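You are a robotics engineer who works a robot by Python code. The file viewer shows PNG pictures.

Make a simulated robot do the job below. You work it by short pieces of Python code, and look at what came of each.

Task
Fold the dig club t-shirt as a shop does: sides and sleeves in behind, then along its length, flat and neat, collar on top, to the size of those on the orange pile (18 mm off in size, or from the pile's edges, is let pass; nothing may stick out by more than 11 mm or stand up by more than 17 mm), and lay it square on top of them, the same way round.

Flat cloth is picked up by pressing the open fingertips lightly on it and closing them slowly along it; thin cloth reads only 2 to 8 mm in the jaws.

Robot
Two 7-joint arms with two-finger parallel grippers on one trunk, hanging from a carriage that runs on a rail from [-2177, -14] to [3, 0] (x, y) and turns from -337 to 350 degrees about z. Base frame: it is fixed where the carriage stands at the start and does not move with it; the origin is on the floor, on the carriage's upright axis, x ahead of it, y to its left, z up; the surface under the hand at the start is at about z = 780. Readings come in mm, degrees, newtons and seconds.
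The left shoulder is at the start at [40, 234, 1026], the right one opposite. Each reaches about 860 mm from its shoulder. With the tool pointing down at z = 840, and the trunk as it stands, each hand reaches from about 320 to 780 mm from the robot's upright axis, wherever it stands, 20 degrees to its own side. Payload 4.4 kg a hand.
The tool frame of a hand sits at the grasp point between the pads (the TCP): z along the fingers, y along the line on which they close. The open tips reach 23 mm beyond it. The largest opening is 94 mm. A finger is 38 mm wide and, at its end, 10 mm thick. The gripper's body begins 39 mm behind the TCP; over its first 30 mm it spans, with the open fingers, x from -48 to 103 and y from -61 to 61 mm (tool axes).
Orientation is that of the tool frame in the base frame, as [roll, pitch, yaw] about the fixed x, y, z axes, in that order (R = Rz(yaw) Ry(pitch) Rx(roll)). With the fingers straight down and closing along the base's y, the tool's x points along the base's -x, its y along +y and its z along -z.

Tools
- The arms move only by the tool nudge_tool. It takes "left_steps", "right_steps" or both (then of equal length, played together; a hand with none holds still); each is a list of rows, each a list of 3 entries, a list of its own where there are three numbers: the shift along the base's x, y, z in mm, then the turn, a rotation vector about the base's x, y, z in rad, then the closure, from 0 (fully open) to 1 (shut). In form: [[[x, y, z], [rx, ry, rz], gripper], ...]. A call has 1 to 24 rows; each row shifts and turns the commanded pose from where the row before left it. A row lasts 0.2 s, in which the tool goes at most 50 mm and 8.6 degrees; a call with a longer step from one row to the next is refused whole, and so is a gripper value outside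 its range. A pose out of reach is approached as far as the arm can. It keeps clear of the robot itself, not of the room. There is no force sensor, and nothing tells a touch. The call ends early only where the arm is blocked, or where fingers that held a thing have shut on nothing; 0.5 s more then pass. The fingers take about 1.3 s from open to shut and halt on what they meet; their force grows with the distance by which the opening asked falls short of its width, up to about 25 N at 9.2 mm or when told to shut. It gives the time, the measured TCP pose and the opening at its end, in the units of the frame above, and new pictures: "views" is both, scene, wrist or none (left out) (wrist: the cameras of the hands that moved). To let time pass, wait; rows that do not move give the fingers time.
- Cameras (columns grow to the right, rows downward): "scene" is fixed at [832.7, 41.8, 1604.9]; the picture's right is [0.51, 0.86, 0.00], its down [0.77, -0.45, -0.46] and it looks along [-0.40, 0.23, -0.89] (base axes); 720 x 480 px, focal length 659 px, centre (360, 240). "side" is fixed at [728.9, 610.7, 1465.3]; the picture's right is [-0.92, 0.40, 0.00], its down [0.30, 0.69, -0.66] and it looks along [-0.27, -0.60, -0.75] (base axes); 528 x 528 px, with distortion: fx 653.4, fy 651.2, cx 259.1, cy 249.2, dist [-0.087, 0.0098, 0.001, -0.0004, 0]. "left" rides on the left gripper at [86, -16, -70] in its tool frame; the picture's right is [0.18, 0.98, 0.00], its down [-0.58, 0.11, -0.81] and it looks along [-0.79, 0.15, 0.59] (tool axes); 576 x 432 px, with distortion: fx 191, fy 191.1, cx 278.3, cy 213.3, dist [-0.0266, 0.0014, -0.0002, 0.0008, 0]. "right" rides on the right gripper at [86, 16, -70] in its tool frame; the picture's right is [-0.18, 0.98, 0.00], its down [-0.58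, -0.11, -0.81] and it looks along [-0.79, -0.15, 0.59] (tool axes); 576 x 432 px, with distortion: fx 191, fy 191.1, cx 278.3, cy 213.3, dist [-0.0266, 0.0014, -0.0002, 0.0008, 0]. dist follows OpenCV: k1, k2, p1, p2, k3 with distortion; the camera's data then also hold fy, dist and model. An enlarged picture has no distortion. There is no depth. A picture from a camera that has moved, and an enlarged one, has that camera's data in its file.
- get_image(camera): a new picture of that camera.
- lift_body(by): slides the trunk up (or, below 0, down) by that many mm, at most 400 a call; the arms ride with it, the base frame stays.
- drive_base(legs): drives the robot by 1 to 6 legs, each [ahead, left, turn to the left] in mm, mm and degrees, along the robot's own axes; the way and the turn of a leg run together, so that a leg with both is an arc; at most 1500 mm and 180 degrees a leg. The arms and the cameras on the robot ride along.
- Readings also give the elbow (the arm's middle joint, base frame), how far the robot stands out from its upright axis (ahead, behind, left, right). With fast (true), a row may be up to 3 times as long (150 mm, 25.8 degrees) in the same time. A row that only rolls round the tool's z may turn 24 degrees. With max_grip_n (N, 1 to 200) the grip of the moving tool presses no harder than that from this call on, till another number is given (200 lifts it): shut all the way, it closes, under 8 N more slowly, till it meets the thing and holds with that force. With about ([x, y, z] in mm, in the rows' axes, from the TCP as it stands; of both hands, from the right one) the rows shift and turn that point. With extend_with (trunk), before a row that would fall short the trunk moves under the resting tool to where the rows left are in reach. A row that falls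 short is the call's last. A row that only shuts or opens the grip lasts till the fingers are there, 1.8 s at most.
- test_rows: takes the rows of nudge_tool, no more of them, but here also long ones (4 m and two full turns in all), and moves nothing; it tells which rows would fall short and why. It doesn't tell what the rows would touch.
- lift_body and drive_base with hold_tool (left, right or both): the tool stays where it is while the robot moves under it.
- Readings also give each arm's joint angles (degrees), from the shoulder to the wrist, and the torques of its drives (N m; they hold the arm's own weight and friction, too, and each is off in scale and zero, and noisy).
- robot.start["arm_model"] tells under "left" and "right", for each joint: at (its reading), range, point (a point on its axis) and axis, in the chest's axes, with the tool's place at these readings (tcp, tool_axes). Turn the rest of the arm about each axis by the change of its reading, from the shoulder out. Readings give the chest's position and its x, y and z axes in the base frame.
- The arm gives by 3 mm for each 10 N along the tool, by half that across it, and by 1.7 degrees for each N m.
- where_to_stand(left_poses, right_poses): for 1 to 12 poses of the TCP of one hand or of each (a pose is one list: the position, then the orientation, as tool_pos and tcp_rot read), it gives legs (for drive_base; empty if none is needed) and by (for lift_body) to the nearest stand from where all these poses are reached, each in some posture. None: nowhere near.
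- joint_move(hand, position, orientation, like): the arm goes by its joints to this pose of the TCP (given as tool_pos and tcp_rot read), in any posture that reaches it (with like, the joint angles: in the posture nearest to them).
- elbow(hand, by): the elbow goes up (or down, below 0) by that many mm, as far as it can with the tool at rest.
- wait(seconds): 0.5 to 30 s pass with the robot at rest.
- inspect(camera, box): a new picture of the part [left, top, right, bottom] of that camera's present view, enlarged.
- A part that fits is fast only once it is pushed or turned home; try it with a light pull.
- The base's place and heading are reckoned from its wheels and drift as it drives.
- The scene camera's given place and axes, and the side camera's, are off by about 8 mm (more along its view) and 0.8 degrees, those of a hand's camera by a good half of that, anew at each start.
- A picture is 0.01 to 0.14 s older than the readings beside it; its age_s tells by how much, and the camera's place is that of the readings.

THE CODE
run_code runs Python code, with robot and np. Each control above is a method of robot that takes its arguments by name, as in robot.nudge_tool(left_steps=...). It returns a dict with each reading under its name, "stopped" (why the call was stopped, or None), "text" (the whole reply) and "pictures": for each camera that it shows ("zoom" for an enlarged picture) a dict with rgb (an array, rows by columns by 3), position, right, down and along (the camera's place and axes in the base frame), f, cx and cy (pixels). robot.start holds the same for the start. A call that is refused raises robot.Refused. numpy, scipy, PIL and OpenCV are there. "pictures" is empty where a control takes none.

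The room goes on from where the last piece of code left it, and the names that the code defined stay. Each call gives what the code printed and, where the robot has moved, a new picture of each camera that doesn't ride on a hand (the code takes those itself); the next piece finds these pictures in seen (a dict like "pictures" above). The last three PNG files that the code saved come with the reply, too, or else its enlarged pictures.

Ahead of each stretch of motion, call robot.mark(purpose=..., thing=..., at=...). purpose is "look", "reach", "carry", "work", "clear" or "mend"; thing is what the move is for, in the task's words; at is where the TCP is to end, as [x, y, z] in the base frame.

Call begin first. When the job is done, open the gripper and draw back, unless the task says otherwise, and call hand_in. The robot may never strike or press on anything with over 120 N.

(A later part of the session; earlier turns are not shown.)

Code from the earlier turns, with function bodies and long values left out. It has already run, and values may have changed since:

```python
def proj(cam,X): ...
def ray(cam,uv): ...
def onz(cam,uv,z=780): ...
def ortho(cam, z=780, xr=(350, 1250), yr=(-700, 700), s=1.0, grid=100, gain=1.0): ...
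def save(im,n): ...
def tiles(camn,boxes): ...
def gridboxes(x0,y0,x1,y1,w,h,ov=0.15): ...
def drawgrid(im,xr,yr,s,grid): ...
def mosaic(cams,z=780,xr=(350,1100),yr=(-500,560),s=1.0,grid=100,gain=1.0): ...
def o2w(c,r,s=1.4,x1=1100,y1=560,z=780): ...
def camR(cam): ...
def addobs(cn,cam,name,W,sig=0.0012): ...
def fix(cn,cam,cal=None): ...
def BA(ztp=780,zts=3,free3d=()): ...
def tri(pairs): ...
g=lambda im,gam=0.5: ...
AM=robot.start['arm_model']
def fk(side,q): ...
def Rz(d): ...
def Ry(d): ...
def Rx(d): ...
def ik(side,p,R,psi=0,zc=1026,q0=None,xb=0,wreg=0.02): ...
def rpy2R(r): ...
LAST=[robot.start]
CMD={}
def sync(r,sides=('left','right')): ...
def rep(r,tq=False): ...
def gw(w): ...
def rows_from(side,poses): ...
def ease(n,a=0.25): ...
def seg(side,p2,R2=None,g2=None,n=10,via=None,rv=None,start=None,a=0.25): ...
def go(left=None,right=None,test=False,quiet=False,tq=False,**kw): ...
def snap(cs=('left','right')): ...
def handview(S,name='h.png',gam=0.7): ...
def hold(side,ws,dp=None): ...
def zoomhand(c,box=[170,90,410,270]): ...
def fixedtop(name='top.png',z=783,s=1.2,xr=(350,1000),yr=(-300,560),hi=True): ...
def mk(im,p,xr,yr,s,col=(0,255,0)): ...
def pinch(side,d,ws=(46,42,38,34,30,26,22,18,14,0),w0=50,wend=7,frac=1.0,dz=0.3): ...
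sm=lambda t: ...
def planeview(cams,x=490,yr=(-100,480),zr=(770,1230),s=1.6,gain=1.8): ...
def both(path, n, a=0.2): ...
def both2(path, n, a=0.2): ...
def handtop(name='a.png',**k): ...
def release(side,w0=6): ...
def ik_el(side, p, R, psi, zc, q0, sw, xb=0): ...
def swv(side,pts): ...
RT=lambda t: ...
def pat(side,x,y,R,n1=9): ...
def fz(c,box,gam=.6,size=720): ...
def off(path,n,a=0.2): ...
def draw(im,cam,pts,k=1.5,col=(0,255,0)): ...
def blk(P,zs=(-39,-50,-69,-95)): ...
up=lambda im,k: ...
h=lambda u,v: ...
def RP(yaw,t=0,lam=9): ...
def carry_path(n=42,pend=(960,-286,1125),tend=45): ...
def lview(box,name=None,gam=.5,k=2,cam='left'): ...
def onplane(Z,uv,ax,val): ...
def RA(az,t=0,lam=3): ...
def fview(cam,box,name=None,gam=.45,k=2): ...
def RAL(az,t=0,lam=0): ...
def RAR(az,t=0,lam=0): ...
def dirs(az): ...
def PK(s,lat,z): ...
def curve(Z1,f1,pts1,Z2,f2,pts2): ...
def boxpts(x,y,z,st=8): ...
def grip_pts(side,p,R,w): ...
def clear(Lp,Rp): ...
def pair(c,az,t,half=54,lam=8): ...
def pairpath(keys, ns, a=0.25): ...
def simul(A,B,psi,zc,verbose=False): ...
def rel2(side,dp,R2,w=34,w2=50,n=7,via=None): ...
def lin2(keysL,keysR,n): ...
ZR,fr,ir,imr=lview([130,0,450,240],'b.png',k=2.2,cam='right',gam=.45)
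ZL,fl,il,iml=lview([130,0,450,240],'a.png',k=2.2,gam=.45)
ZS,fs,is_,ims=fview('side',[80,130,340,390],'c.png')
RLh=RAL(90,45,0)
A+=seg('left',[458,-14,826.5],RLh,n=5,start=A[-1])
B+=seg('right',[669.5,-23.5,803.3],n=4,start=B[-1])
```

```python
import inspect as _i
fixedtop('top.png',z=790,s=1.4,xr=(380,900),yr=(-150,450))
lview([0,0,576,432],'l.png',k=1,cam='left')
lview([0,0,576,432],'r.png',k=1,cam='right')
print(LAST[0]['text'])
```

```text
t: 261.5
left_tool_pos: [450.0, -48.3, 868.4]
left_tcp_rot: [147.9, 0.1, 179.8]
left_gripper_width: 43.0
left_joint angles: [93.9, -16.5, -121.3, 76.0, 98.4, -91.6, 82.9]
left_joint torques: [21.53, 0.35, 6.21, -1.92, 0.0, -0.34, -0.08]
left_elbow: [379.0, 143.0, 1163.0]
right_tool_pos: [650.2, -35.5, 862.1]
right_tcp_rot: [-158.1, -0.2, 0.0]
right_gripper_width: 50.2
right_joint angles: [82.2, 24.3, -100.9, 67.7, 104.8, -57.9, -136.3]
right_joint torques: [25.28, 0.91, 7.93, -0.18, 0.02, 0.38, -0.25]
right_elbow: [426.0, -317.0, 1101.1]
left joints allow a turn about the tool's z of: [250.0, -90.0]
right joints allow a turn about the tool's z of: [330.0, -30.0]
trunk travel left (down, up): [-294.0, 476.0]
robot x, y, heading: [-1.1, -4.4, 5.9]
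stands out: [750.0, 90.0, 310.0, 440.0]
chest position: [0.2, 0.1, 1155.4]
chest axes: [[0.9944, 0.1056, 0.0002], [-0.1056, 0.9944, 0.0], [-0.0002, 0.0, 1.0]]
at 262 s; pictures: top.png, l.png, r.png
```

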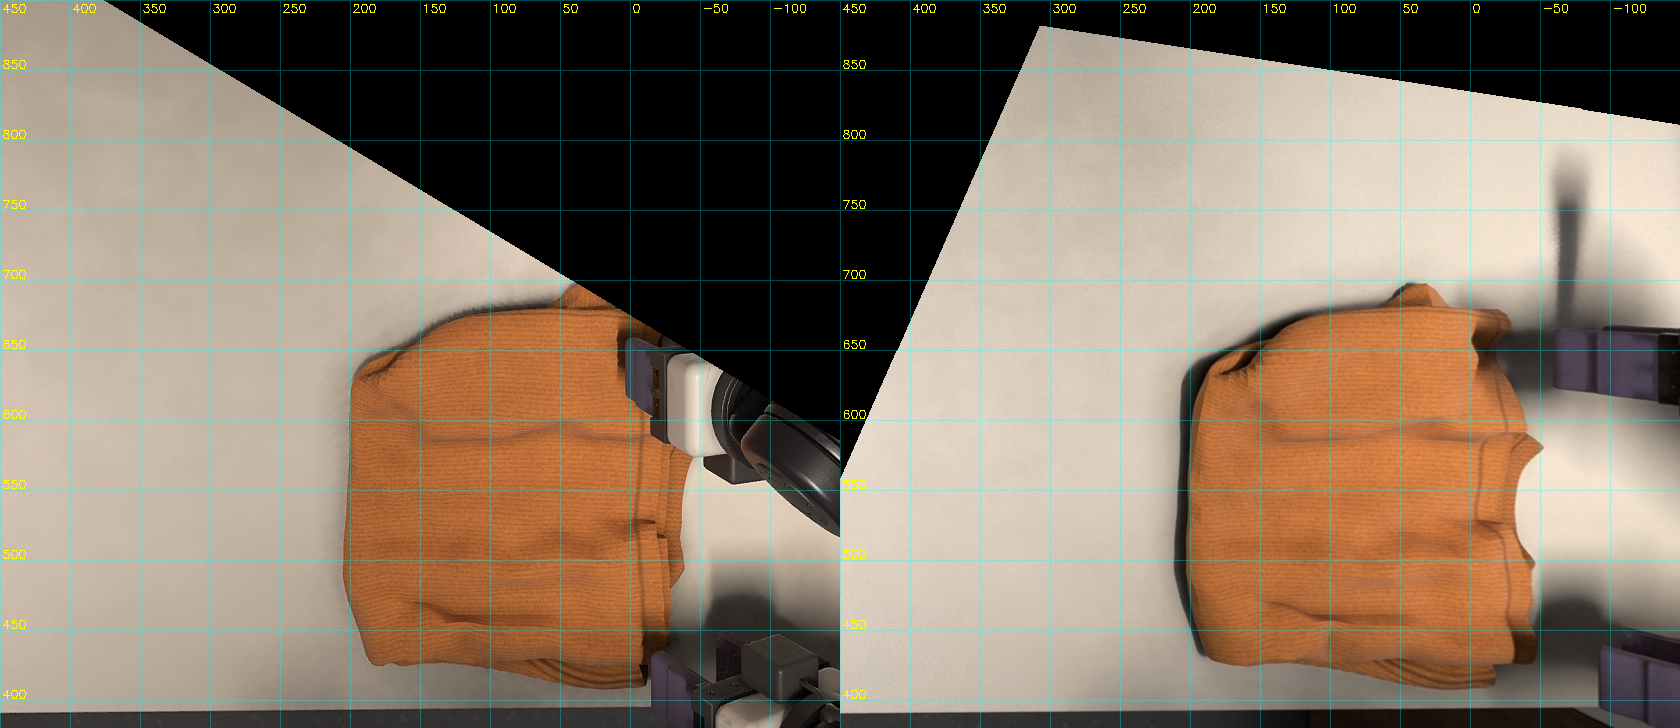

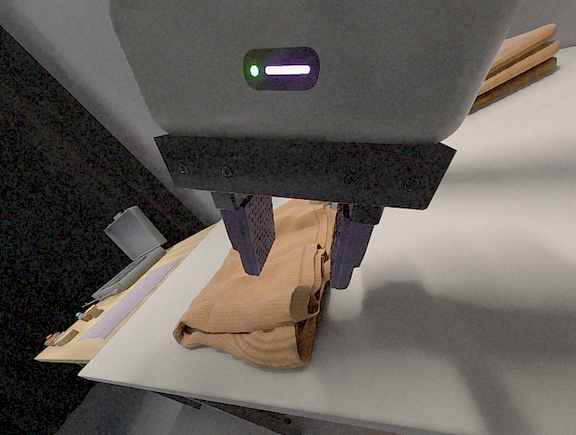

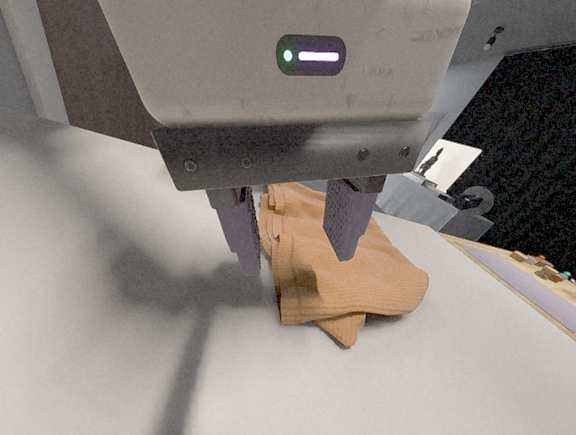

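```python
for a_,b_ in zip(A,B): print(a_[0].round(1),round(94*(1-a_[2])),b_[0].round(1),round(94*(1-b_[2])))
robot.mark(purpose='reach',thing='hem corners of the dig club t-shirt',at=[458,-14,826])
r=go(A,B,tq=True)
lview([160,150,420,345],'l.png',k=2,cam='left')
lview([160,150,420,345],'r.png',k=2,cam='right')
```

```text
[450.8 -47.2 864. ] 44 [651.4 -34.1 858.7] 50
[452.4 -45.6 855.8] 43 [654.8 -32.2 851.2] 49
[454.  -44.  847.5] 42 [658.1 -30.2 843.7] 48
[455.6 -42.4 839.2] 41 [661.4 -28.3 836.3] 46
[457.2 -40.8 831. ] 40 [664.7 -26.3 828.8] 45
[458. -40. 827.] 40 [668.1 -24.4 821.3] 44
[458.  -36.5 826.9] 40 [669.5 -23.5 818. ] 44
[458.  -30.2 826.8] 40 [669.5 -23.5 815.1] 44
[458.  -23.8 826.7] 40 [669.5 -23.5 810.6] 44
[458.  -17.5 826.6] 40 [669.5 -23.5 806.2] 44
[458.  -14.  826.5] 40 [669.5 -23.5 803.3] 44
t 264.0 stopped None base [-1.1, -4.4, 5.9] chest [0.4, 0.0, 1156.7] out [780.0, 90.0, 310.0, 340.0]
  left [459.  -14.2 826. ] err [ 1.  -0.2 -0.5] rerr [0.1 0.  0.1] w 40.0 q [86, -18, -125, 68, 91, -102, 80] elb [374.0, 136.0, 1113.0]
    tq [22.21, -0.39, 6.32, -1.63, -0.03, -0.39, -0.01]
  right [670.  -23.3 806.4] err [0.5 0.2 3.1] rerr [ 0.1 -0.1 -0.2] w 44.3 q [80, 9, -109, 48, 96, -68, -155] elb [433.0, -218.0, 1083.0]
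    tq [23.05, 1.35, 5.09, -0.58, -0.29, 0.19, -0.24]
at 264 s; pictures: scene, side, l.png, r.png
```

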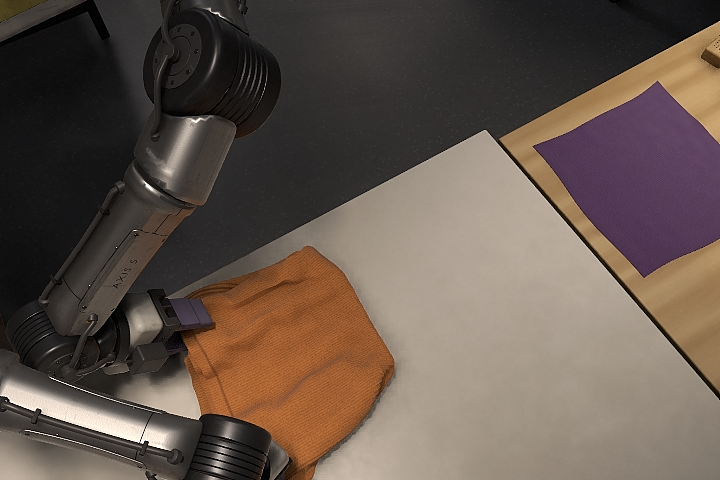

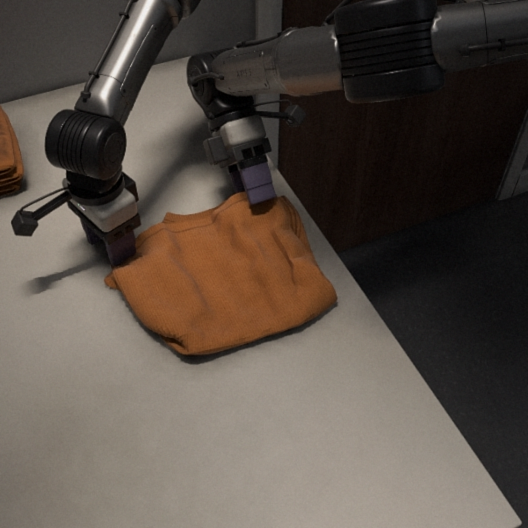

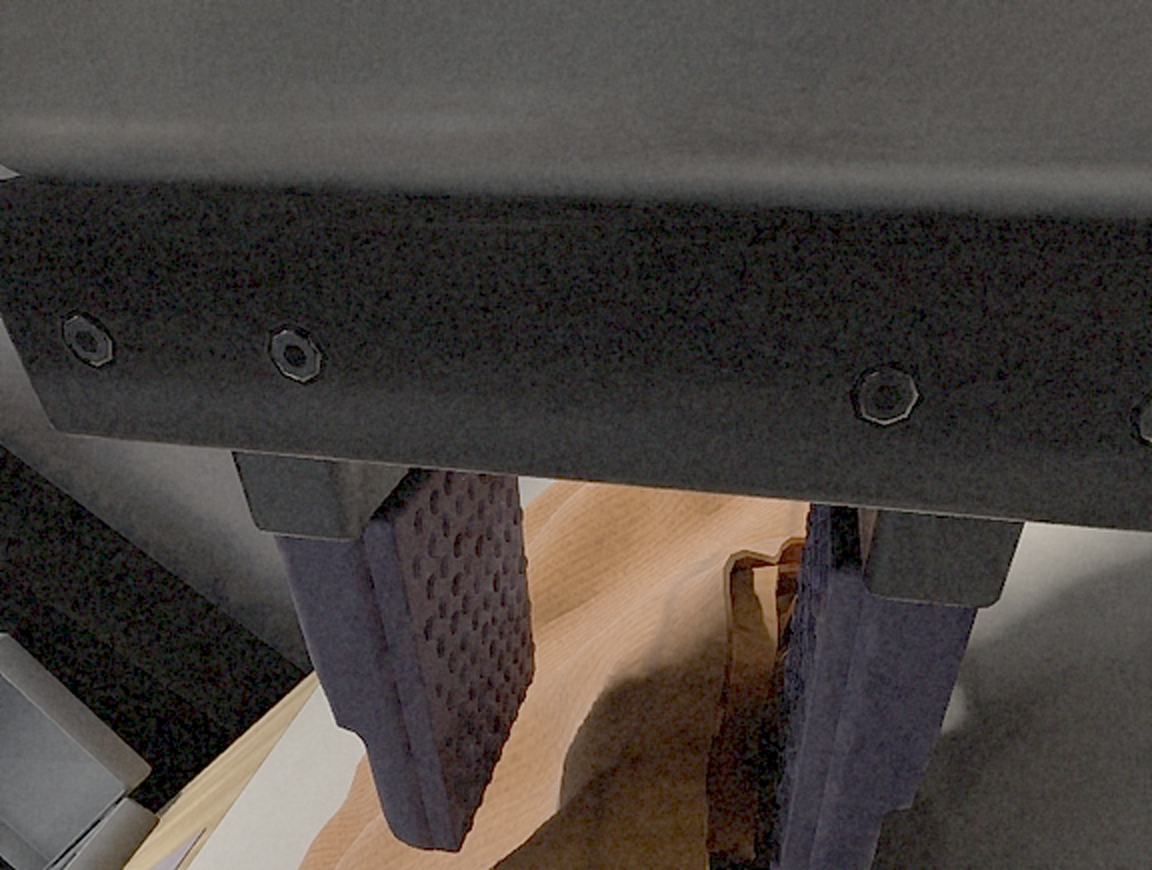

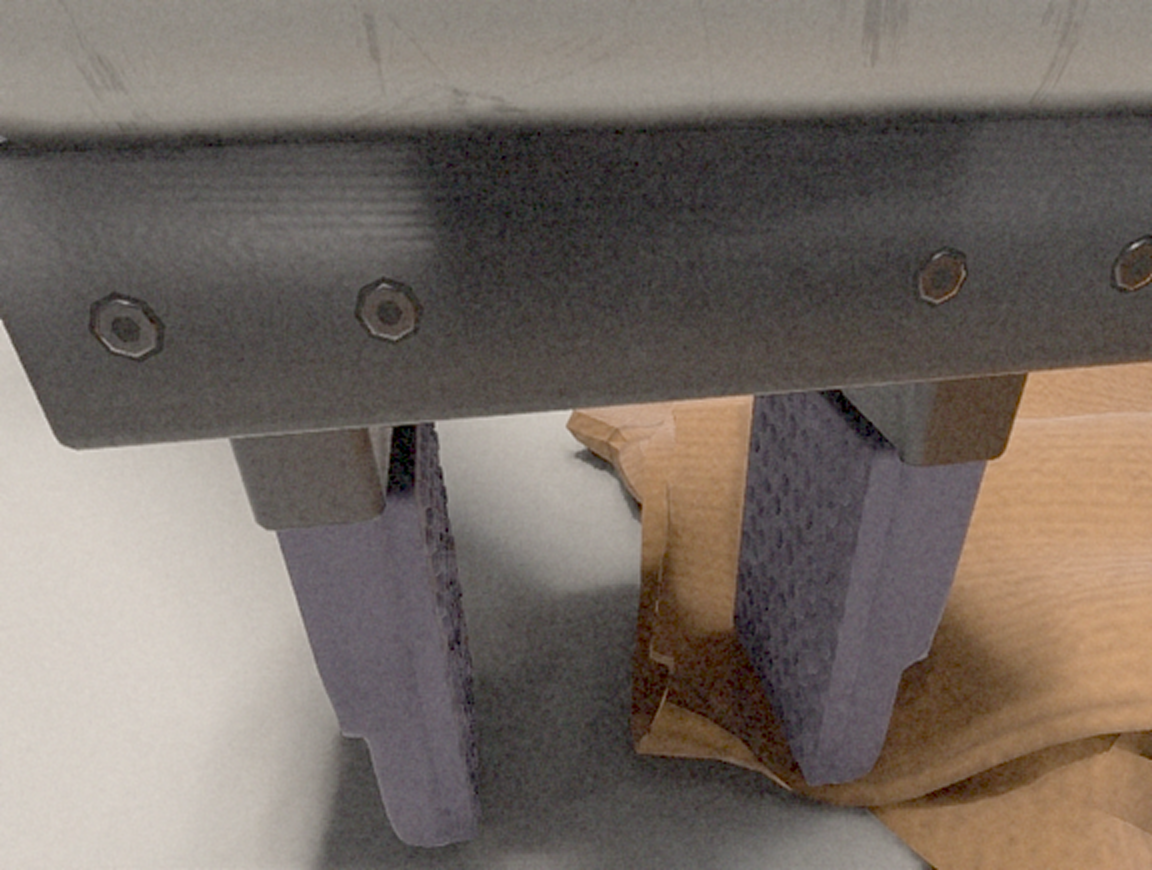

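```python
Z,f,inv,im=lview([170,60,350,195],'l.png',k=2,cam='left',gam=.42)
Z2,f2,inv2,im2=lview([170,60,350,195],'r.png',k=2,cam='right',gam=.42)
fview('scene',[130,260,260,380],'s.png',k=2)
```

```text
at 264 s; pictures: l.png, r.png, s.png
```

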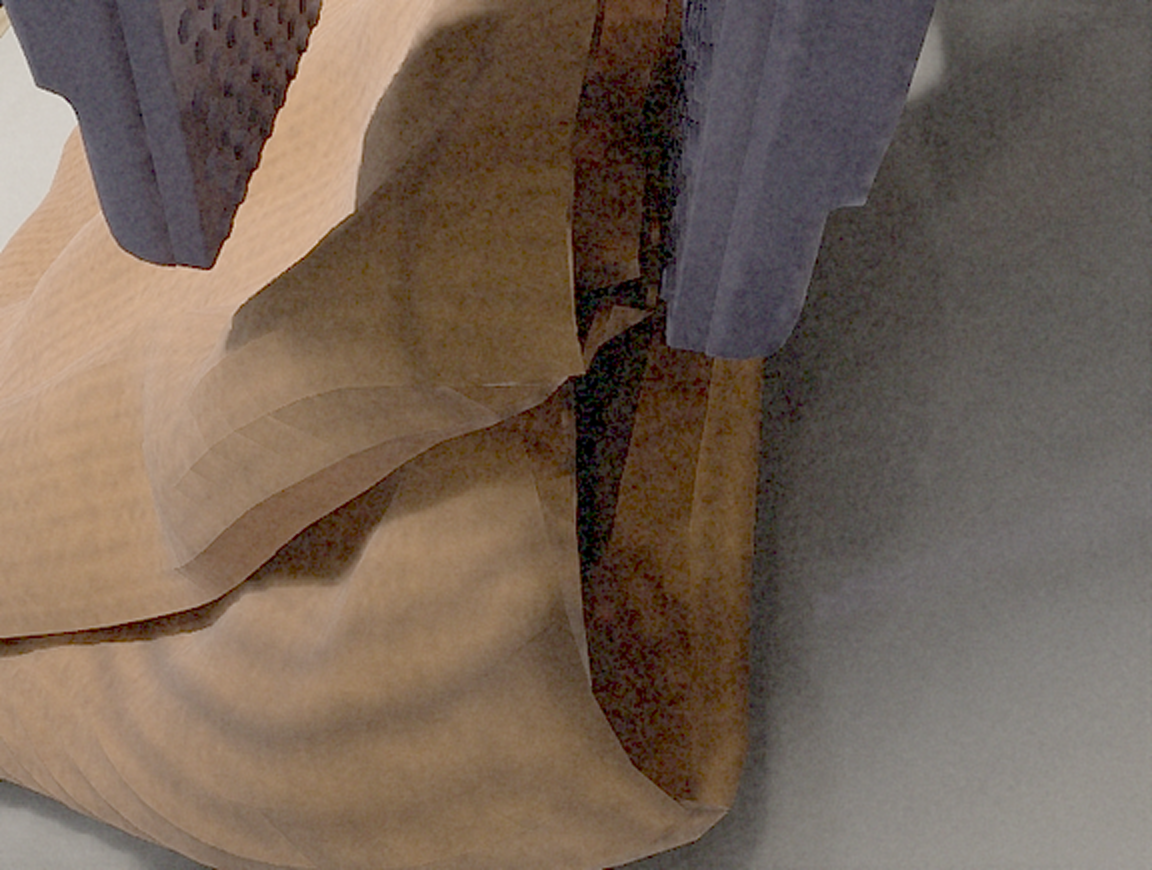

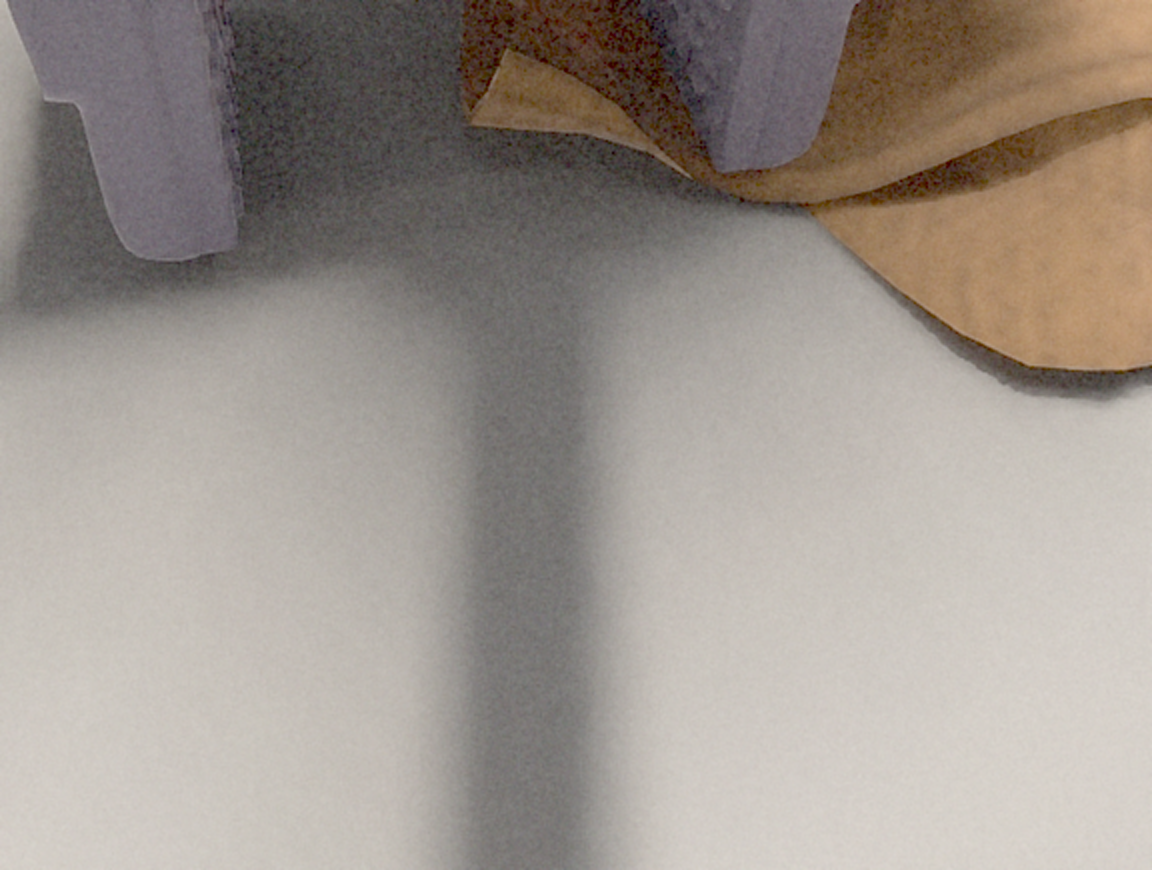

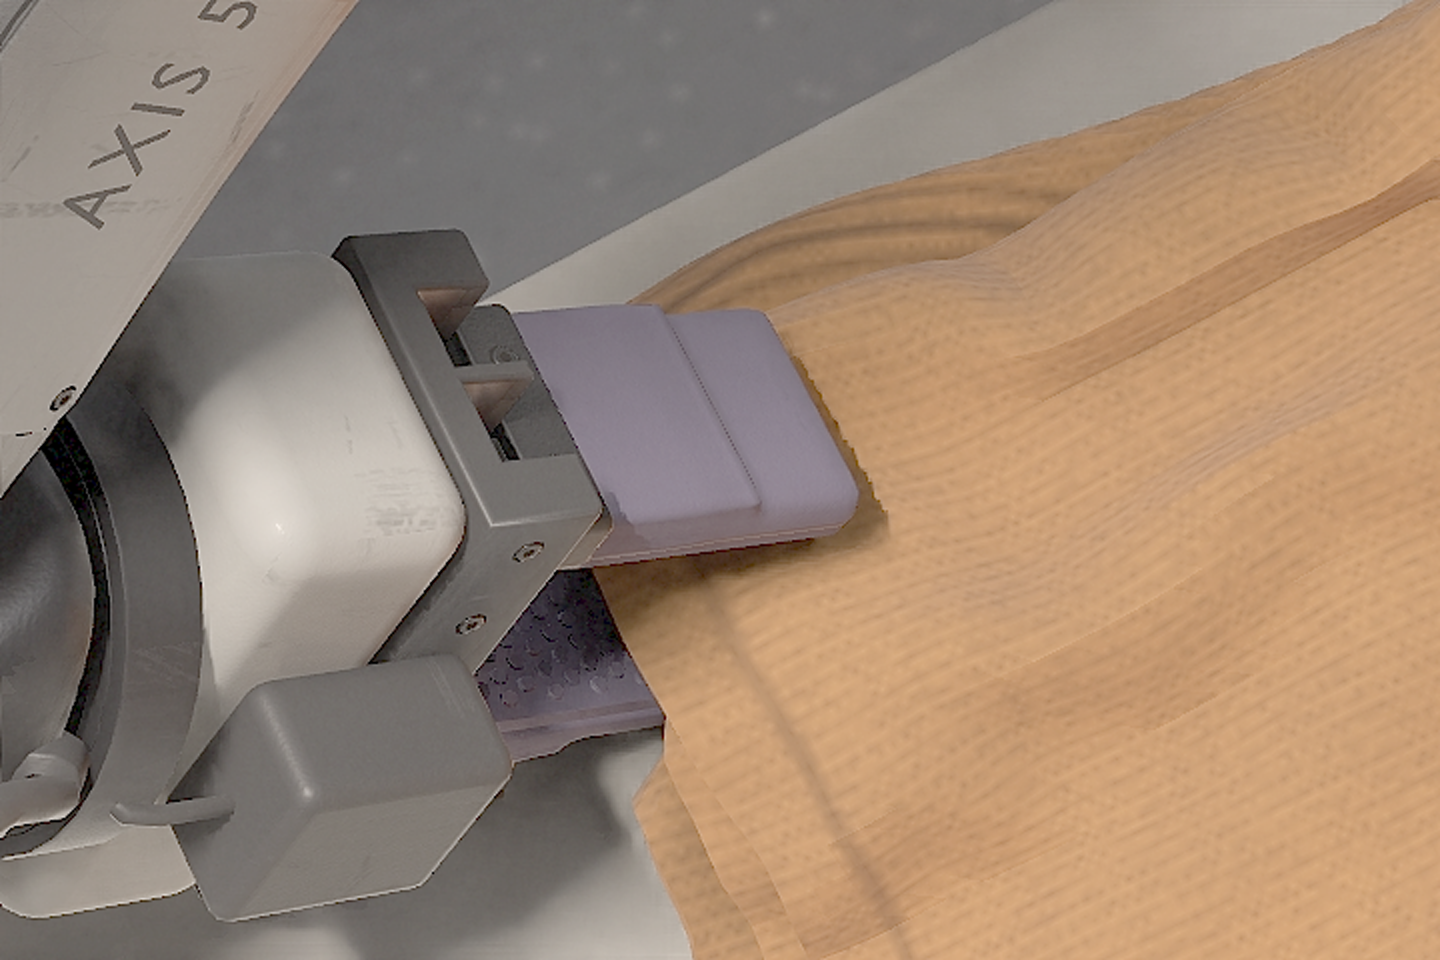

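```python
pL,RL=CMD['left']; pR,RR=CMD['right']
A=[];B=[]
for w,k in ((34,.19),(28,.38),(22,.58),(16,.8),(0,1.)):
    A.append((pL+np.array([0,-10.,-8.])*k,RL,gw(w)))
for w,k in ((38,.2),(31,.4),(24,.6),(16,.8),(0,1.)):
    B.append((pR+np.array([0,0,-0.8])*k,RR,gw(w)))
A.append(A[-1]);B.append(B[-1]);A.append(A[-1]);B.append(B[-1])
r=go(A,B,tq=True)
Z,f,inv,im=lview([170,60,390,225],'l.png',k=2,cam='left',gam=.42)
Z2,f2,inv2,im2=lview([170,60,390,225],'r.png',k=2,cam='right',gam=.42)
```

```text
t 265.8 stopped None base [-1.1, -4.3, 5.9] chest [0.5, 0.2, 1156.5] out [780.0, 90.0, 310.0, 340.0]
  left [458.8 -24.3 818.7] err [ 0.8 -0.3  0.2] rerr [ 0.2 -0.1  0.2] w 4.5 q [84, -20, -126, 65, 91, -102, 80] elb [370.0, 125.0, 1104.0]
    tq [20.95, -1.2, 6.21, -1.74, -0.02, -0.46, 0.0]
  right [670.5 -22.  806. ] err [1.  1.5 3.5] rerr [ 0.4 -0.1  0. ] w 2.2 q [80, 9, -108, 47, 96, -68, -155] elb [433.0, -217.0, 1082.0]
    tq [21.03, 1.66, 4.01, -1.37, -0.58, 0.09, -0.22]
at 266 s; pictures: scene, side, l.png, r.png
```

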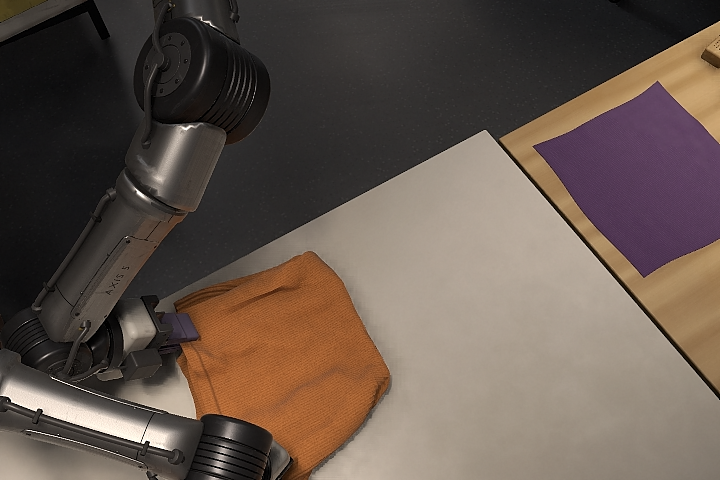

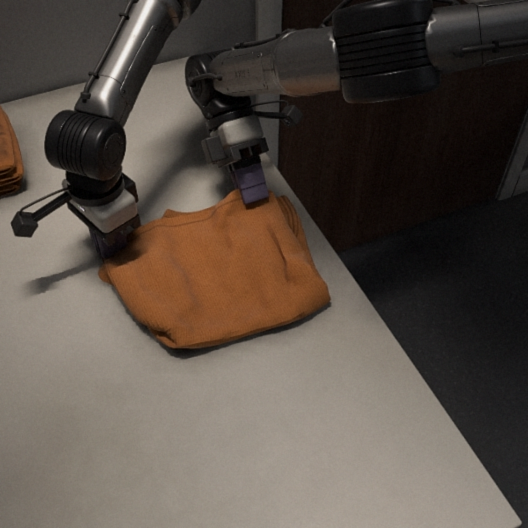

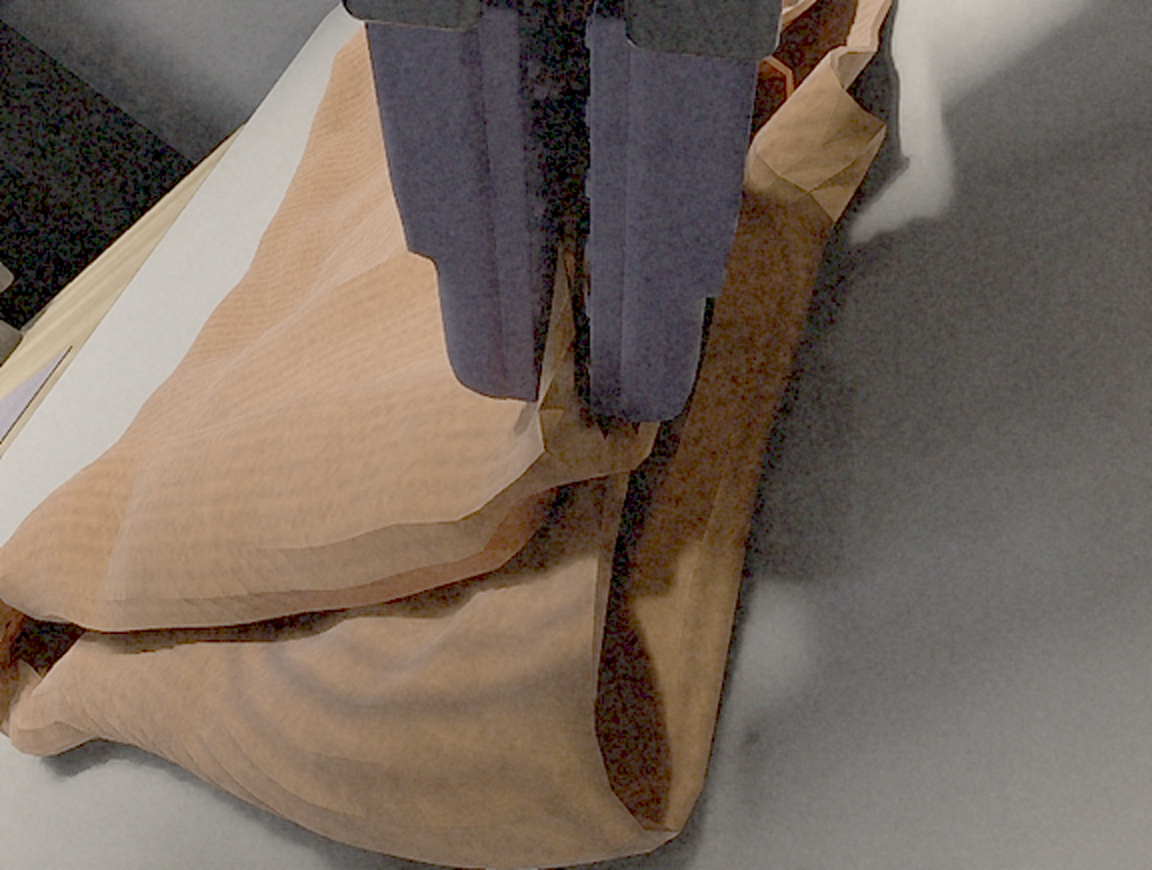

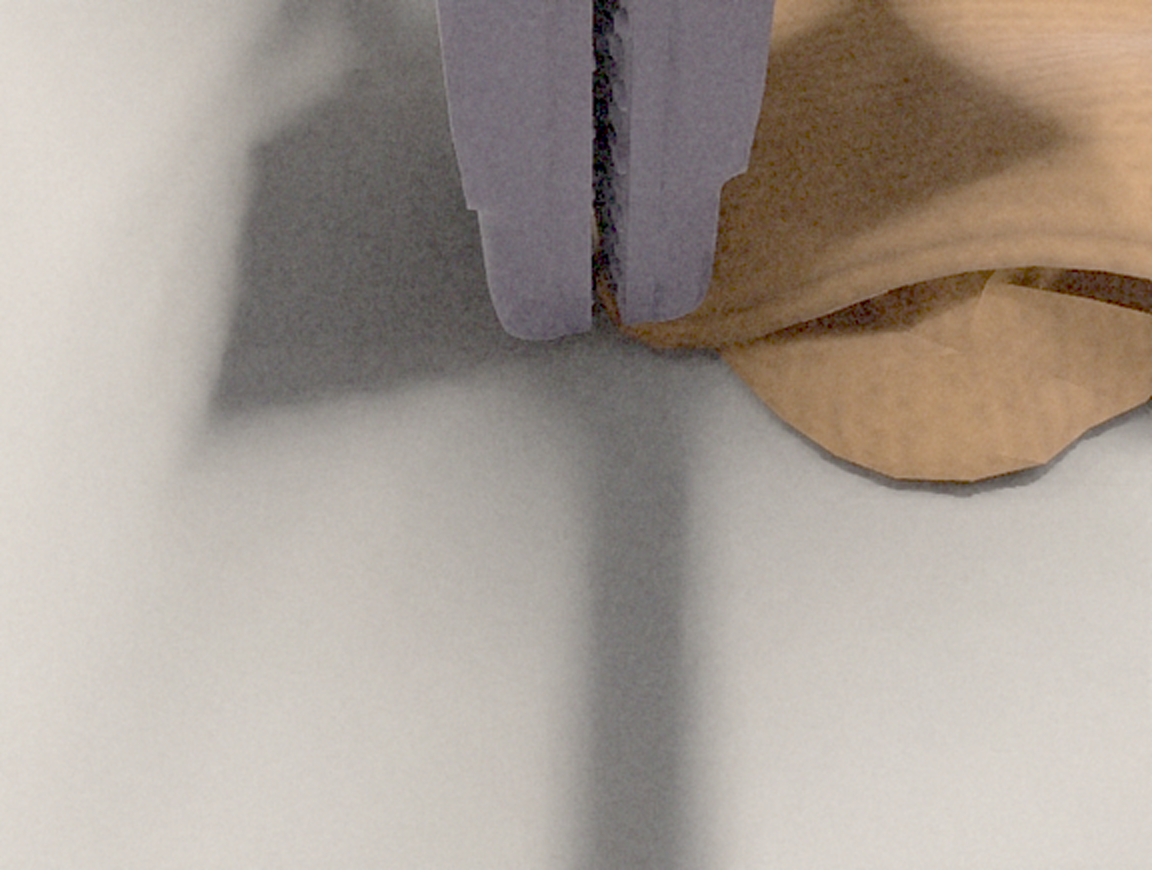

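```python
def flip_path(n=22):
    A=[];B=[]
    pL,RL=CMD['left']; pR,RR=CMD['right']
    tipL=pL+RL[:,2]*20; tipR=pR+RR[:,2]*20
    yc=196
    for s in ease(n,0.15):
        ph=np.pi*s
        out=[]
        for side,tip,xe,t0,az0 in (('left',tipL,455,45,90),('right',tipR,678,0,110)):
            r0=yc-tip[1]; r1=208
            r=r0+(r1-r0)*s
            y=yc-r*np.cos(ph); z=tip[2]+(792-tip[2])*s+0.84*r*np.sin(ph)
            x=tip[0]+(xe-tip[0])*min(1,s*2.5)
            if side=='left': t=np.interp(s,[0,.25,.5,1],[45,32,0,-45])
            else: t=np.interp(s,[0,.25,.5,1],[0,15,0,-45])
            az=az0+(90-az0)*min(1,s*4)
            R=RAL(az,t) if side=='left' else RAR(az,t)
            out.append((np.array([x,y,z])-R[:,2]*20,R,1.0))
        A.append(out[0]);B.append(out[1])
    return A,B
A,B=flip_path(26)
np.set_printoptions(linewidth=200,suppress=True)
for psi in (5.9,20,30,40,50):
    for zc in (1156,1080):
        o=simul(A,B,psi,zc)
        print(psi,zc,'L',''.join('.' if e<1 else 'x' for e in o[:,0]),'R',''.join('.' if e<1 else 'x' for e in o[:,1]),round(o[:,2].min()))
```

```text
5.9 1156 L .......................... R ..........xxxxxxxxxxxxxxxx -237
5.9 1080 L .......................... R ..........xxxxxxxxxxxxxxxx -249
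20 1156 L xxxx...................... R .............xxxxxxxxxxxxx -276
20 1080 L xxxx...................... R .............xxxxxxxxxxxxx -287
30 1156 L xxxxxxx................... R ...............xxxxxxxxxxx -290
30 1080 L xxxxxxx................... R ...............xxxxxxxxxxx -301
40 1156 L xxxxxxxxx................. R ................xxxxxxxxxx -298
40 1080 L xxxxxxxxx................. R ................xxxxxxxxxx -311
50 1156 L xxxxxxxxxxx...........xxxx R ..................xxxxxxxx -303
50 1080 L xxxxxxxxxxx............xxx R ..................xxxxxxxx -316
at 266 s; pictures: none, as the robot has not moved
```

```python
print(AM['right']['range'],AM['left']['range'])
o=simul(A[::2]+[A[-1]],B[::2]+[B[-1]],20,1100,True)
o=simul(A[::2]+[A[-1]],B[::2]+[B[-1]],50,1100,True)
```

```text
[[-66.0, 170.0], [-23.0, 147.0], [-147.0, 147.0], [2.0, 144.0], [-164.0, 164.0], [-115.0, 115.0], [-172.0, 172.0]] [[-66.0, 170.0], [-23.0, 147.0], [-147.0, 147.0], [2.0, 144.0], [-164.0, 164.0], [-115.0, 115.0], [-172.0, 172.0]]
0 [458. -24. 825.] [  78  -21 -103   71   68 -113   71] 31.0 [ 323.  194. 1024.] | [670. -23. 810.] [  89   35 -110   75   95  -69 -140] 0.0 [ 487. -273. 1082.]
1 [457. -18. 856.] [  83  -21 -102   72   74 -113   72] 21.1 [ 328.  196. 1052.] | [671. -19. 843.] [  91   36 -108   76   98  -70 -137] 0.0 [ 486. -282. 1096.]
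2 [457.   2. 900.] [  90  -21 -103   72   83 -113   71] 0.0 [ 332.  199. 1096.] | [673.   0. 889.] [  94   36 -105   76  102  -71 -130] 0.0 [ 485. -283. 1113.]
3 [456.  35. 938.] [  94  -13  -98   81   85 -113   72] 0.0 [ 333.  248. 1118.] | [675.  34. 929.] [  96   35 -103   76  105  -70 -123] 0.0 [ 487. -271. 1126.]
4 [456.  82. 968.] [  94   -2  -92   90   87 -109   70] 0.0 [ 322.  320. 1128.] | [676.  81. 961.] [  99   26 -103   68  106  -76 -120] 0.0 [ 491. -216. 1145.]
5 [455. 137. 986.] [  93   10  -87   96   89 -104   66] 0.0 [ 298.  392. 1123.] | [678. 137. 980.] [ 100   14 -103   55  107  -82 -121] 0.0 [ 484. -141. 1154.]
6 [455. 196. 992.] [ 90  21 -82  99  92 -98  59] 0.0 [ 261.  455. 1106.] | [678. 196. 987.] [  98   -2 -104   31  107  -89 -128] 0.0 [ 452.  -41. 1143.]
7 [455. 254. 985.] [ 87  30 -78 100  94 -94  50] 0.0 [ 223.  499. 1087.] | [678. 256. 980.] [  95  -16 -104   10  100  -91 -134] 28.1 [ 402.   39. 1121.]
8 [455. 308. 965.] [ 82  37 -76  97  97 -90  40] 0.0 [ 187.  530. 1065.] | [678. 310. 961.] [  93  -20 -107   10   97  -87 -131] 65.5 [ 383.   59. 1110.]
9 [455. 354. 933.] [ 77  41 -73  92 101 -87  30] 0.0 [ 157.  547. 1040.] | [678. 357. 930.] [  89  -21  -90   15   74  -85 -126] 101.8 [ 380.   63. 1093.]
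10 [455. 390. 893.] [ 71  44 -71  86 105 -84  19] 0.0 [ 138.  552. 1015.] | [678. 392. 890.] [  85  -21  -90   19   68  -82 -123] 135.3 [ 379.   62. 1072.]
11 [455. 411. 846.] [ 65  43 -69  78 110 -82   8] 0.0 [130. 548. 986.] | [678. 412. 845.] [  81  -21  -90   21   62  -81 -122] 163.5 [ 376.   61. 1049.]
12 [455. 418. 813.] [ 61  42 -68  72 113 -82   2] 0.0 [130. 540. 967.] | [678. 418. 813.] [  79  -21  -90   22   57  -80 -122] 178.5 [ 373.   60. 1033.]
13 [455. 418. 806.] [ 60  41 -68  71 114 -82   0] 0.0 [131. 538. 962.] | [678. 418. 806.] [  78  -21  -90   22   56  -80 -122] 181.3 [ 373.   60. 1029.]
0 [458. -24. 825.] [  45  -21  -90   92   11 -106   36] 150.7 [126. 261. 862.] | [670. -23. 810.] [  92   83 -113  102   86  -69 -130] 0.0 [ 536. -299. 1090.]
1 [457. -18. 856.] [  58  -21  -90   94   30 -104   46] 148.1 [156. 296. 921.] | [671. -19. 843.] [  94   85 -110  103   89  -71 -127] 0.0 [ 530. -310. 1094.]
2 [457.   2. 900.] [ 75 -21 -90  93  54 -98  55] 132.9 [ 182.  327. 1015.] | [673.   0. 889.] [  98   85 -107  104   93  -73 -120] 0.0 [ 528. -313. 1099.]
3 [456.  35. 938.] [ 87 -21 -90  91  68 -95  56] 106.1 [ 189.  335. 1085.] | [675.  34. 929.] [ 101   84 -104  104   96  -73 -112] 0.0 [ 534. -301. 1106.]
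4 [456.  82. 968.] [ 95 -21 -90  84  81 -92  53] 62.3 [ 188.  334. 1130.] | [676.  81. 961.] [ 104   75 -103   99   96  -79 -106] 0.0 [ 556. -252. 1123.]
5 [455. 137. 986.] [ 98 -21 -90  75  90 -93  45] 17.8 [ 187.  333. 1146.] | [678. 137. 980.] [ 105   64 -103   92   97  -85 -103] 0.0 [ 573. -188. 1140.]
6 [455. 196. 992.] [ 95 -16 -87  70  94 -93  36] 0.0 [ 174.  362. 1133.] | [678. 196. 987.] [ 104   53 -104   82   99  -89 -102] 0.0 [ 577. -115. 1153.]
7 [455. 254. 985.] [ 92 -10 -84  67  96 -92  28] 0.0 [ 153.  398. 1114.] | [678. 256. 980.] [ 102   40 -105   67   99  -94 -105] 0.0 [ 566.  -30. 1155.]
8 [455. 308. 965.] [ 88  -6 -82  62  99 -91  18] 0.0 [ 137.  419. 1090.] | [678. 310. 961.] [  98   25 -107   46   99  -99 -111] 0.0 [ 532.   62. 1138.]
9 [455. 354. 933.] [ 84  -4 -80  53 102 -91   8] 0.0 [ 129.  426. 1064.] | [678. 357. 930.] [  90    6 -109   10   95 -103 -127] 11.7 [ 452.  163. 1090.]
10 [455. 390. 893.] [ 80  -6 -78  40 105 -93  -4] 0.0 [ 133.  416. 1039.] | [678. 392. 890.] [  87    3 -110   10   91  -99 -125] 44.6 [ 437.  174. 1068.]
11 [455. 411. 846.] [ 78 -16 -76  11 106 -97 -24] 1.7 [ 170.  359. 1032.] | [678. 412. 845.] [  83    1 -113   10   90  -96 -124] 72.7 [ 426.  179. 1044.]
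12 [455. 418. 813.] [ 74 -15 -75  10 107 -95 -26] 14.1 [ 163.  363. 1012.] | [678. 418. 813.] [  81    0 -115   10   88  -95 -123] 88.0 [ 420.  180. 1028.]
13 [455. 418. 806.] [ 74 -15 -74  10 107 -94 -26] 16.6 [ 161.  364. 1008.] | [678. 418. 806.] [  80    0 -115   10   88  -94 -123] 90.8 [ 419.  180. 1024.]
at 266 s; pictures: none, as the robot has not moved
```

```python
def endpose(t,lamR=0,lamL=0,y=404):
    RL=RAL(90,t,lamL);RR=RAR(90,t,lamR)
    return (np.array([455,y,790.])-RL[:,2]*20,RL,1.),(np.array([678,y,790.])-RR[:,2]*20,RR,1.)
print(RAR(90,0,10)[:,2])
for t in (-20,-30,-40):
  for lam in (0,-10,10):
    L_,R_=endpose(t,lam)
    s=''
    for psi in (45,50,55,60,65):
        ql,el,_=ik('left',L_[0],L_[1],psi,1050,[80,-6,-78,40,105,-93,-4]); qr,er,_=ik('right',R_[0],R_[1],psi,1050,[90,25,-107,46,99,-99,-111])
        s+=f' | {psi}: {el:.0f}/{ql[3]:.0f} {er:.0f}/{qr[3]:.0f}'
    print(t,lam,s)
```

```text
[ 0.17364818 -0.         -0.98480775]
-20 0  | 45: 0/51 55/10 | 50: 0/41 40/10 | 55: 0/24 26/10 | 60: 15/26 11/10 | 65: 36/34 0/22
-20 -10  | 45: 0/51 70/10 | 50: 0/41 55/10 | 55: 0/24 40/10 | 60: 15/26 26/10 | 65: 36/34 12/10
-20 10  | 45: 0/51 41/10 | 50: 0/41 26/10 | 55: 0/24 11/10 | 60: 15/26 0/23 | 65: 36/34 0/40
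-30 0  | 45: 0/44 73/10 | 50: 0/30 58/10 | 55: 7/13 44/10 | 60: 24/22 29/10 | 65: 43/30 15/10
-30 -10  | 45: 0/44 88/10 | 50: 0/30 73/10 | 55: 7/13 58/10 | 60: 24/22 43/10 | 65: 43/30 29/10
-30 10  | 45: 0/44 59/10 | 50: 0/30 44/10 | 55: 7/13 29/10 | 60: 24/22 14/10 | 65: 43/30 0/12
-40 0  | 45: 0/34 91/10 | 50: 4/10 76/10 | 55: 18/10 61/10 | 60: 33/18 47/10 | 65: 51/26 32/10
-40 -10  | 45: 0/34 105/10 | 50: 4/10 90/10 | 55: 18/10 75/10 | 60: 33/18 61/10 | 65: 51/26 47/10
-40 10  | 45: 0/34 76/10 | 50: 4/10 61/10 | 55: 18/10 46/10 | 60: 33/18 32/10 | 65: 51/26 17/10
at 266 s; pictures: none, as the robot has not moved
```

```python
pL,RL=CMD['left']; pR,RR=CMD['right']
tipL=pL+RL[:,2]*20; tipR=pR+RR[:,2]*20
def flip_at(s):
    yc=194; ph=np.pi*s; out=[]
    for side,tip,xe,az0 in (('left',tipL,455,90),('right',tipR,678,110)):
        r0=yc-tip[1]; r1=210
        r=r0+(r1-r0)*s
        y=yc-r*np.cos(ph); z=tip[2]+(790-tip[2])*s+0.84*r*np.sin(ph)
        x=tip[0]+(xe-tip[0])*min(1,s*2.5)
        if side=='left': t=np.interp(s,[0,.2,.45,1],[45,28,-8,-24]); lam=0
        else: t=np.interp(s,[0,.25,.45,1],[0,20,24,-12]); lam=np.interp(s,[0,.1,.45,1],[0,0,12,12])
        az=az0+(90-az0)*min(1,s*4)
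        R=RAL(az,t) if side=='left' else RAR(az,t,lam)
        out.append((np.array([x,y,z])-R[:,2]*20,R,1.0))
    return out
S1=[flip_at(0.45*s) for s in ease(12,0.25)]; S2=[flip_at(0.45+0.55*s) for s in ease(14,0.25)]
A1=[s[0] for s in S1];B1=[s[1] for s in S1];A2=[s[0] for s in S2];B2=[s[1] for s in S2]
o=simul(A1,B1,5.9,1156,True)
for psi in (20,35,54):
    o=simul([A1[-1]],[B1[-1]],psi,1100,True)
for zc in (1100,1040):
    o=simul([A1[-1]]*2+A2,[B1[-1]]*2+B2,54,zc); print(zc,o.round().T)
print(min(clear(a_,b_)[0] for a_,b_ in zip(A1+A2,B1+B2)))
go(A1,B1,test=True)
```

```text
0 [458. -24. 826.] [  86  -18 -124   68   91 -101   80] 0.0 [ 374.  132. 1112.] | [670. -24. 811.] [  80    9 -108   48   97  -69 -154] 0.0 [ 433. -221. 1084.]
1 [458. -21. 842.] [  88  -16 -122   72   92 -100   81] 0.0 [ 379.  145. 1126.] | [671. -22. 828.] [  82   10 -106   50   99  -69 -152] 0.0 [ 434. -230. 1093.]
2 [457. -15. 866.] [  91  -12 -119   77   93  -99   83] 0.0 [ 385.  167. 1146.] | [672. -17. 853.] [  83   12 -104   52  101  -70 -149] 0.0 [ 436. -239. 1104.]
3 [457.  -4. 889.] [  94   -8 -117   83   93  -97   83] 0.0 [ 389.  194. 1165.] | [673.  -7. 878.] [  85   14 -103   55  102  -68 -144] 0.0 [ 437. -249. 1115.]
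4 [457.  11. 911.] [  96   -4 -114   88   94  -95   84] 0.0 [ 390.  223. 1182.] | [673.   6. 900.] [  86   15 -101   58  102  -66 -139] 0.0 [ 437. -255. 1125.]
5 [456.  30. 931.] [  98    2 -112   94   94  -93   84] 0.0 [ 389.  261. 1195.] | [673.  24. 921.] [  87   15 -100   60  102  -63 -133] 0.0 [ 438. -257. 1133.]
6 [456.  52. 949.] [  99    9 -109   99   94  -89   82] 0.0 [ 382.  305. 1204.] | [673.  45. 939.] [  88   14  -99   61  102  -61 -129] 0.0 [ 439. -250. 1141.]
7 [456.  78. 964.] [ 100   16 -107  104   94  -85   80] 0.0 [ 370.  350. 1208.] | [674.  69. 955.] [  90   11  -99   60  101  -60 -126] 0.0 [ 440. -233. 1148.]
8 [455. 105. 976.] [ 100   24 -105  108   94  -82   77] 0.0 [ 353.  395. 1207.] | [674.  96. 967.] [  90    8  -99   58  101  -59 -125] 0.0 [ 439. -213. 1153.]
9 [455. 135. 984.] [  99   31 -103  111   95  -78   73] 0.0 [ 331.  437. 1202.] | [674. 124. 976.] [  91    5  -99   55  100  -59 -123] 0.0 [ 438. -189. 1156.]
10 [455. 155. 988.] [  98   36 -101  112   96  -76   69] 0.0 [ 314.  462. 1196.] | [674. 143. 980.] [  91    2  -99   53  100  -58 -123] 0.0 [ 435. -173. 1157.]
11 [455. 164. 989.] [  98   38 -101  113   96  -75   67] 0.0 [ 305.  474. 1193.] | [674. 153. 981.] [  91    1  -98   51   99  -57 -122] 0.0 [ 434. -164. 1157.]
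0 [455. 164. 989.] [  80   17  -69   99   87 -103   60] 0.0 [ 270.  435. 1045.] | [674. 153. 981.] [  98   24 -100   73   96  -59 -108] 0.0 [ 491. -202. 1145.]
0 [455. 164. 989.] [  73   -5  -59   85   73 -113   47] 0.0 [ 227.  370. 1004.] | [674. 153. 981.] [ 101   47 -102   90   90  -60  -98] 0.0 [ 536. -222. 1146.]
0 [455. 164. 989.] [ 97 -21 -90  67 103 -85  34] 3.7 [ 164.  346. 1142.] | [674. 153. 981.] [ 103   78 -100  107   83  -66  -93] 0.0 [ 567. -231. 1118.]
1100 [[   4.    4.    0.    0.    0.    0.    0.    0.    0.    0.    0.    0.    0.    0.    2.    4.]
 [   0.    0.    0.    0.    0.    0.    0.    0.    0.    0.    0.    0.    0.    0.    0.    3.]
 [-231. -231. -219. -197. -163. -122.  -82.  -43.   -6.   30.   63.   95.  125.  152.  181.  185.]
 [  67.   67.   65.   65.   64.   62.   59.   56.   53.   48.   43.   37.   29.   19.   13.   13.]
 [ 107.  107.  106.  103.   99.   94.   88.   81.   74.   66.   58.   49.   39.   28.   13.   10.]]
1040 [[   5.    5.    2.    0.    0.    0.    0.    0.    0.    0.    0.    0.    0.    0.    0.    0.]
 [   0.    0.    0.    0.    0.    0.    0.    0.    0.    0.    0.    0.    0.    0.    0.    0.]
 [-226. -226. -215. -193. -159. -120.  -81.  -43.   -7.   28.   60.   90.  117.  140.  154.  163.]
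 [  65.   65.   63.   62.   61.   59.   57.   54.   51.   48.   44.   39.   34.   29.   25.   23.]
 [ 105.  105.  104.  101.   97.   92.   86.   80.   73.   66.   58.   51.   42.   34.   28.   24.]]
71.2
max step [(np.float64(30.3), np.float64(6.5)), (np.float64(29.5), np.float64(5.7))]
every row is in reach
at 266 s; pictures: scene, side
```

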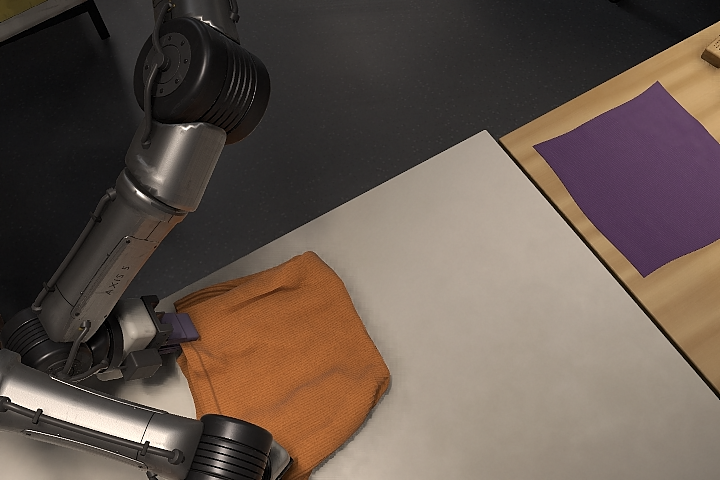

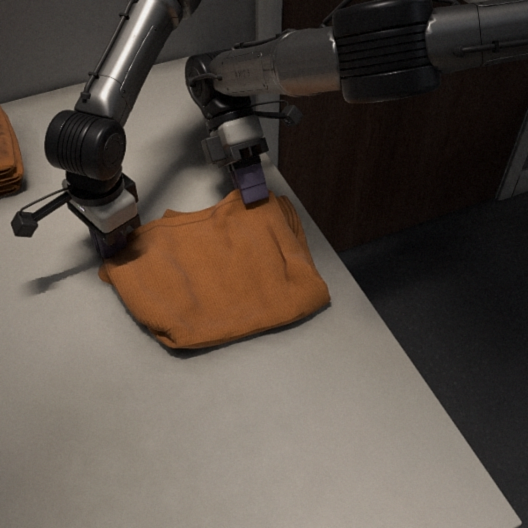

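```python
sm=0.475
S1=[flip_at(sm*s) for s in ease(12,0.25)]
A1=[s[0] for s in S1];B1=[s[1] for s in S1]
robot.mark(purpose='mend',thing='dig club t-shirt: open the length fold to redo the side fold',at=[455,415,808])
r=go(A1,B1)
fixedtop('top.png',z=790,s=1.4,xr=(380,900),yr=(-150,450))
```

```text
t 268.9 stopped None base [-1.1, -4.3, 5.9] chest [-0.1, -0.1, 1163.0] out [780.0, 90.0, 520.0, 300.0]
  left [454.8 180.7 989.8] err [-0.2 -0.1 -0.7] rerr [-0.1  0.  -0.1] w 4.2 q [97, 40, -101, 113, 96, -74, 65] elb [294.0, 487.0, 1193.0]
  right [673.1 169.4 983.2] err [-0.7 -0.4 -0.1] rerr [-0.  -0.1  0. ] w 2.2 q [90, -3, -97, 47, 97, -60, -123] elb [430.0, -140.0, 1157.0]
at 270 s; pictures: scene, side, top.png
```

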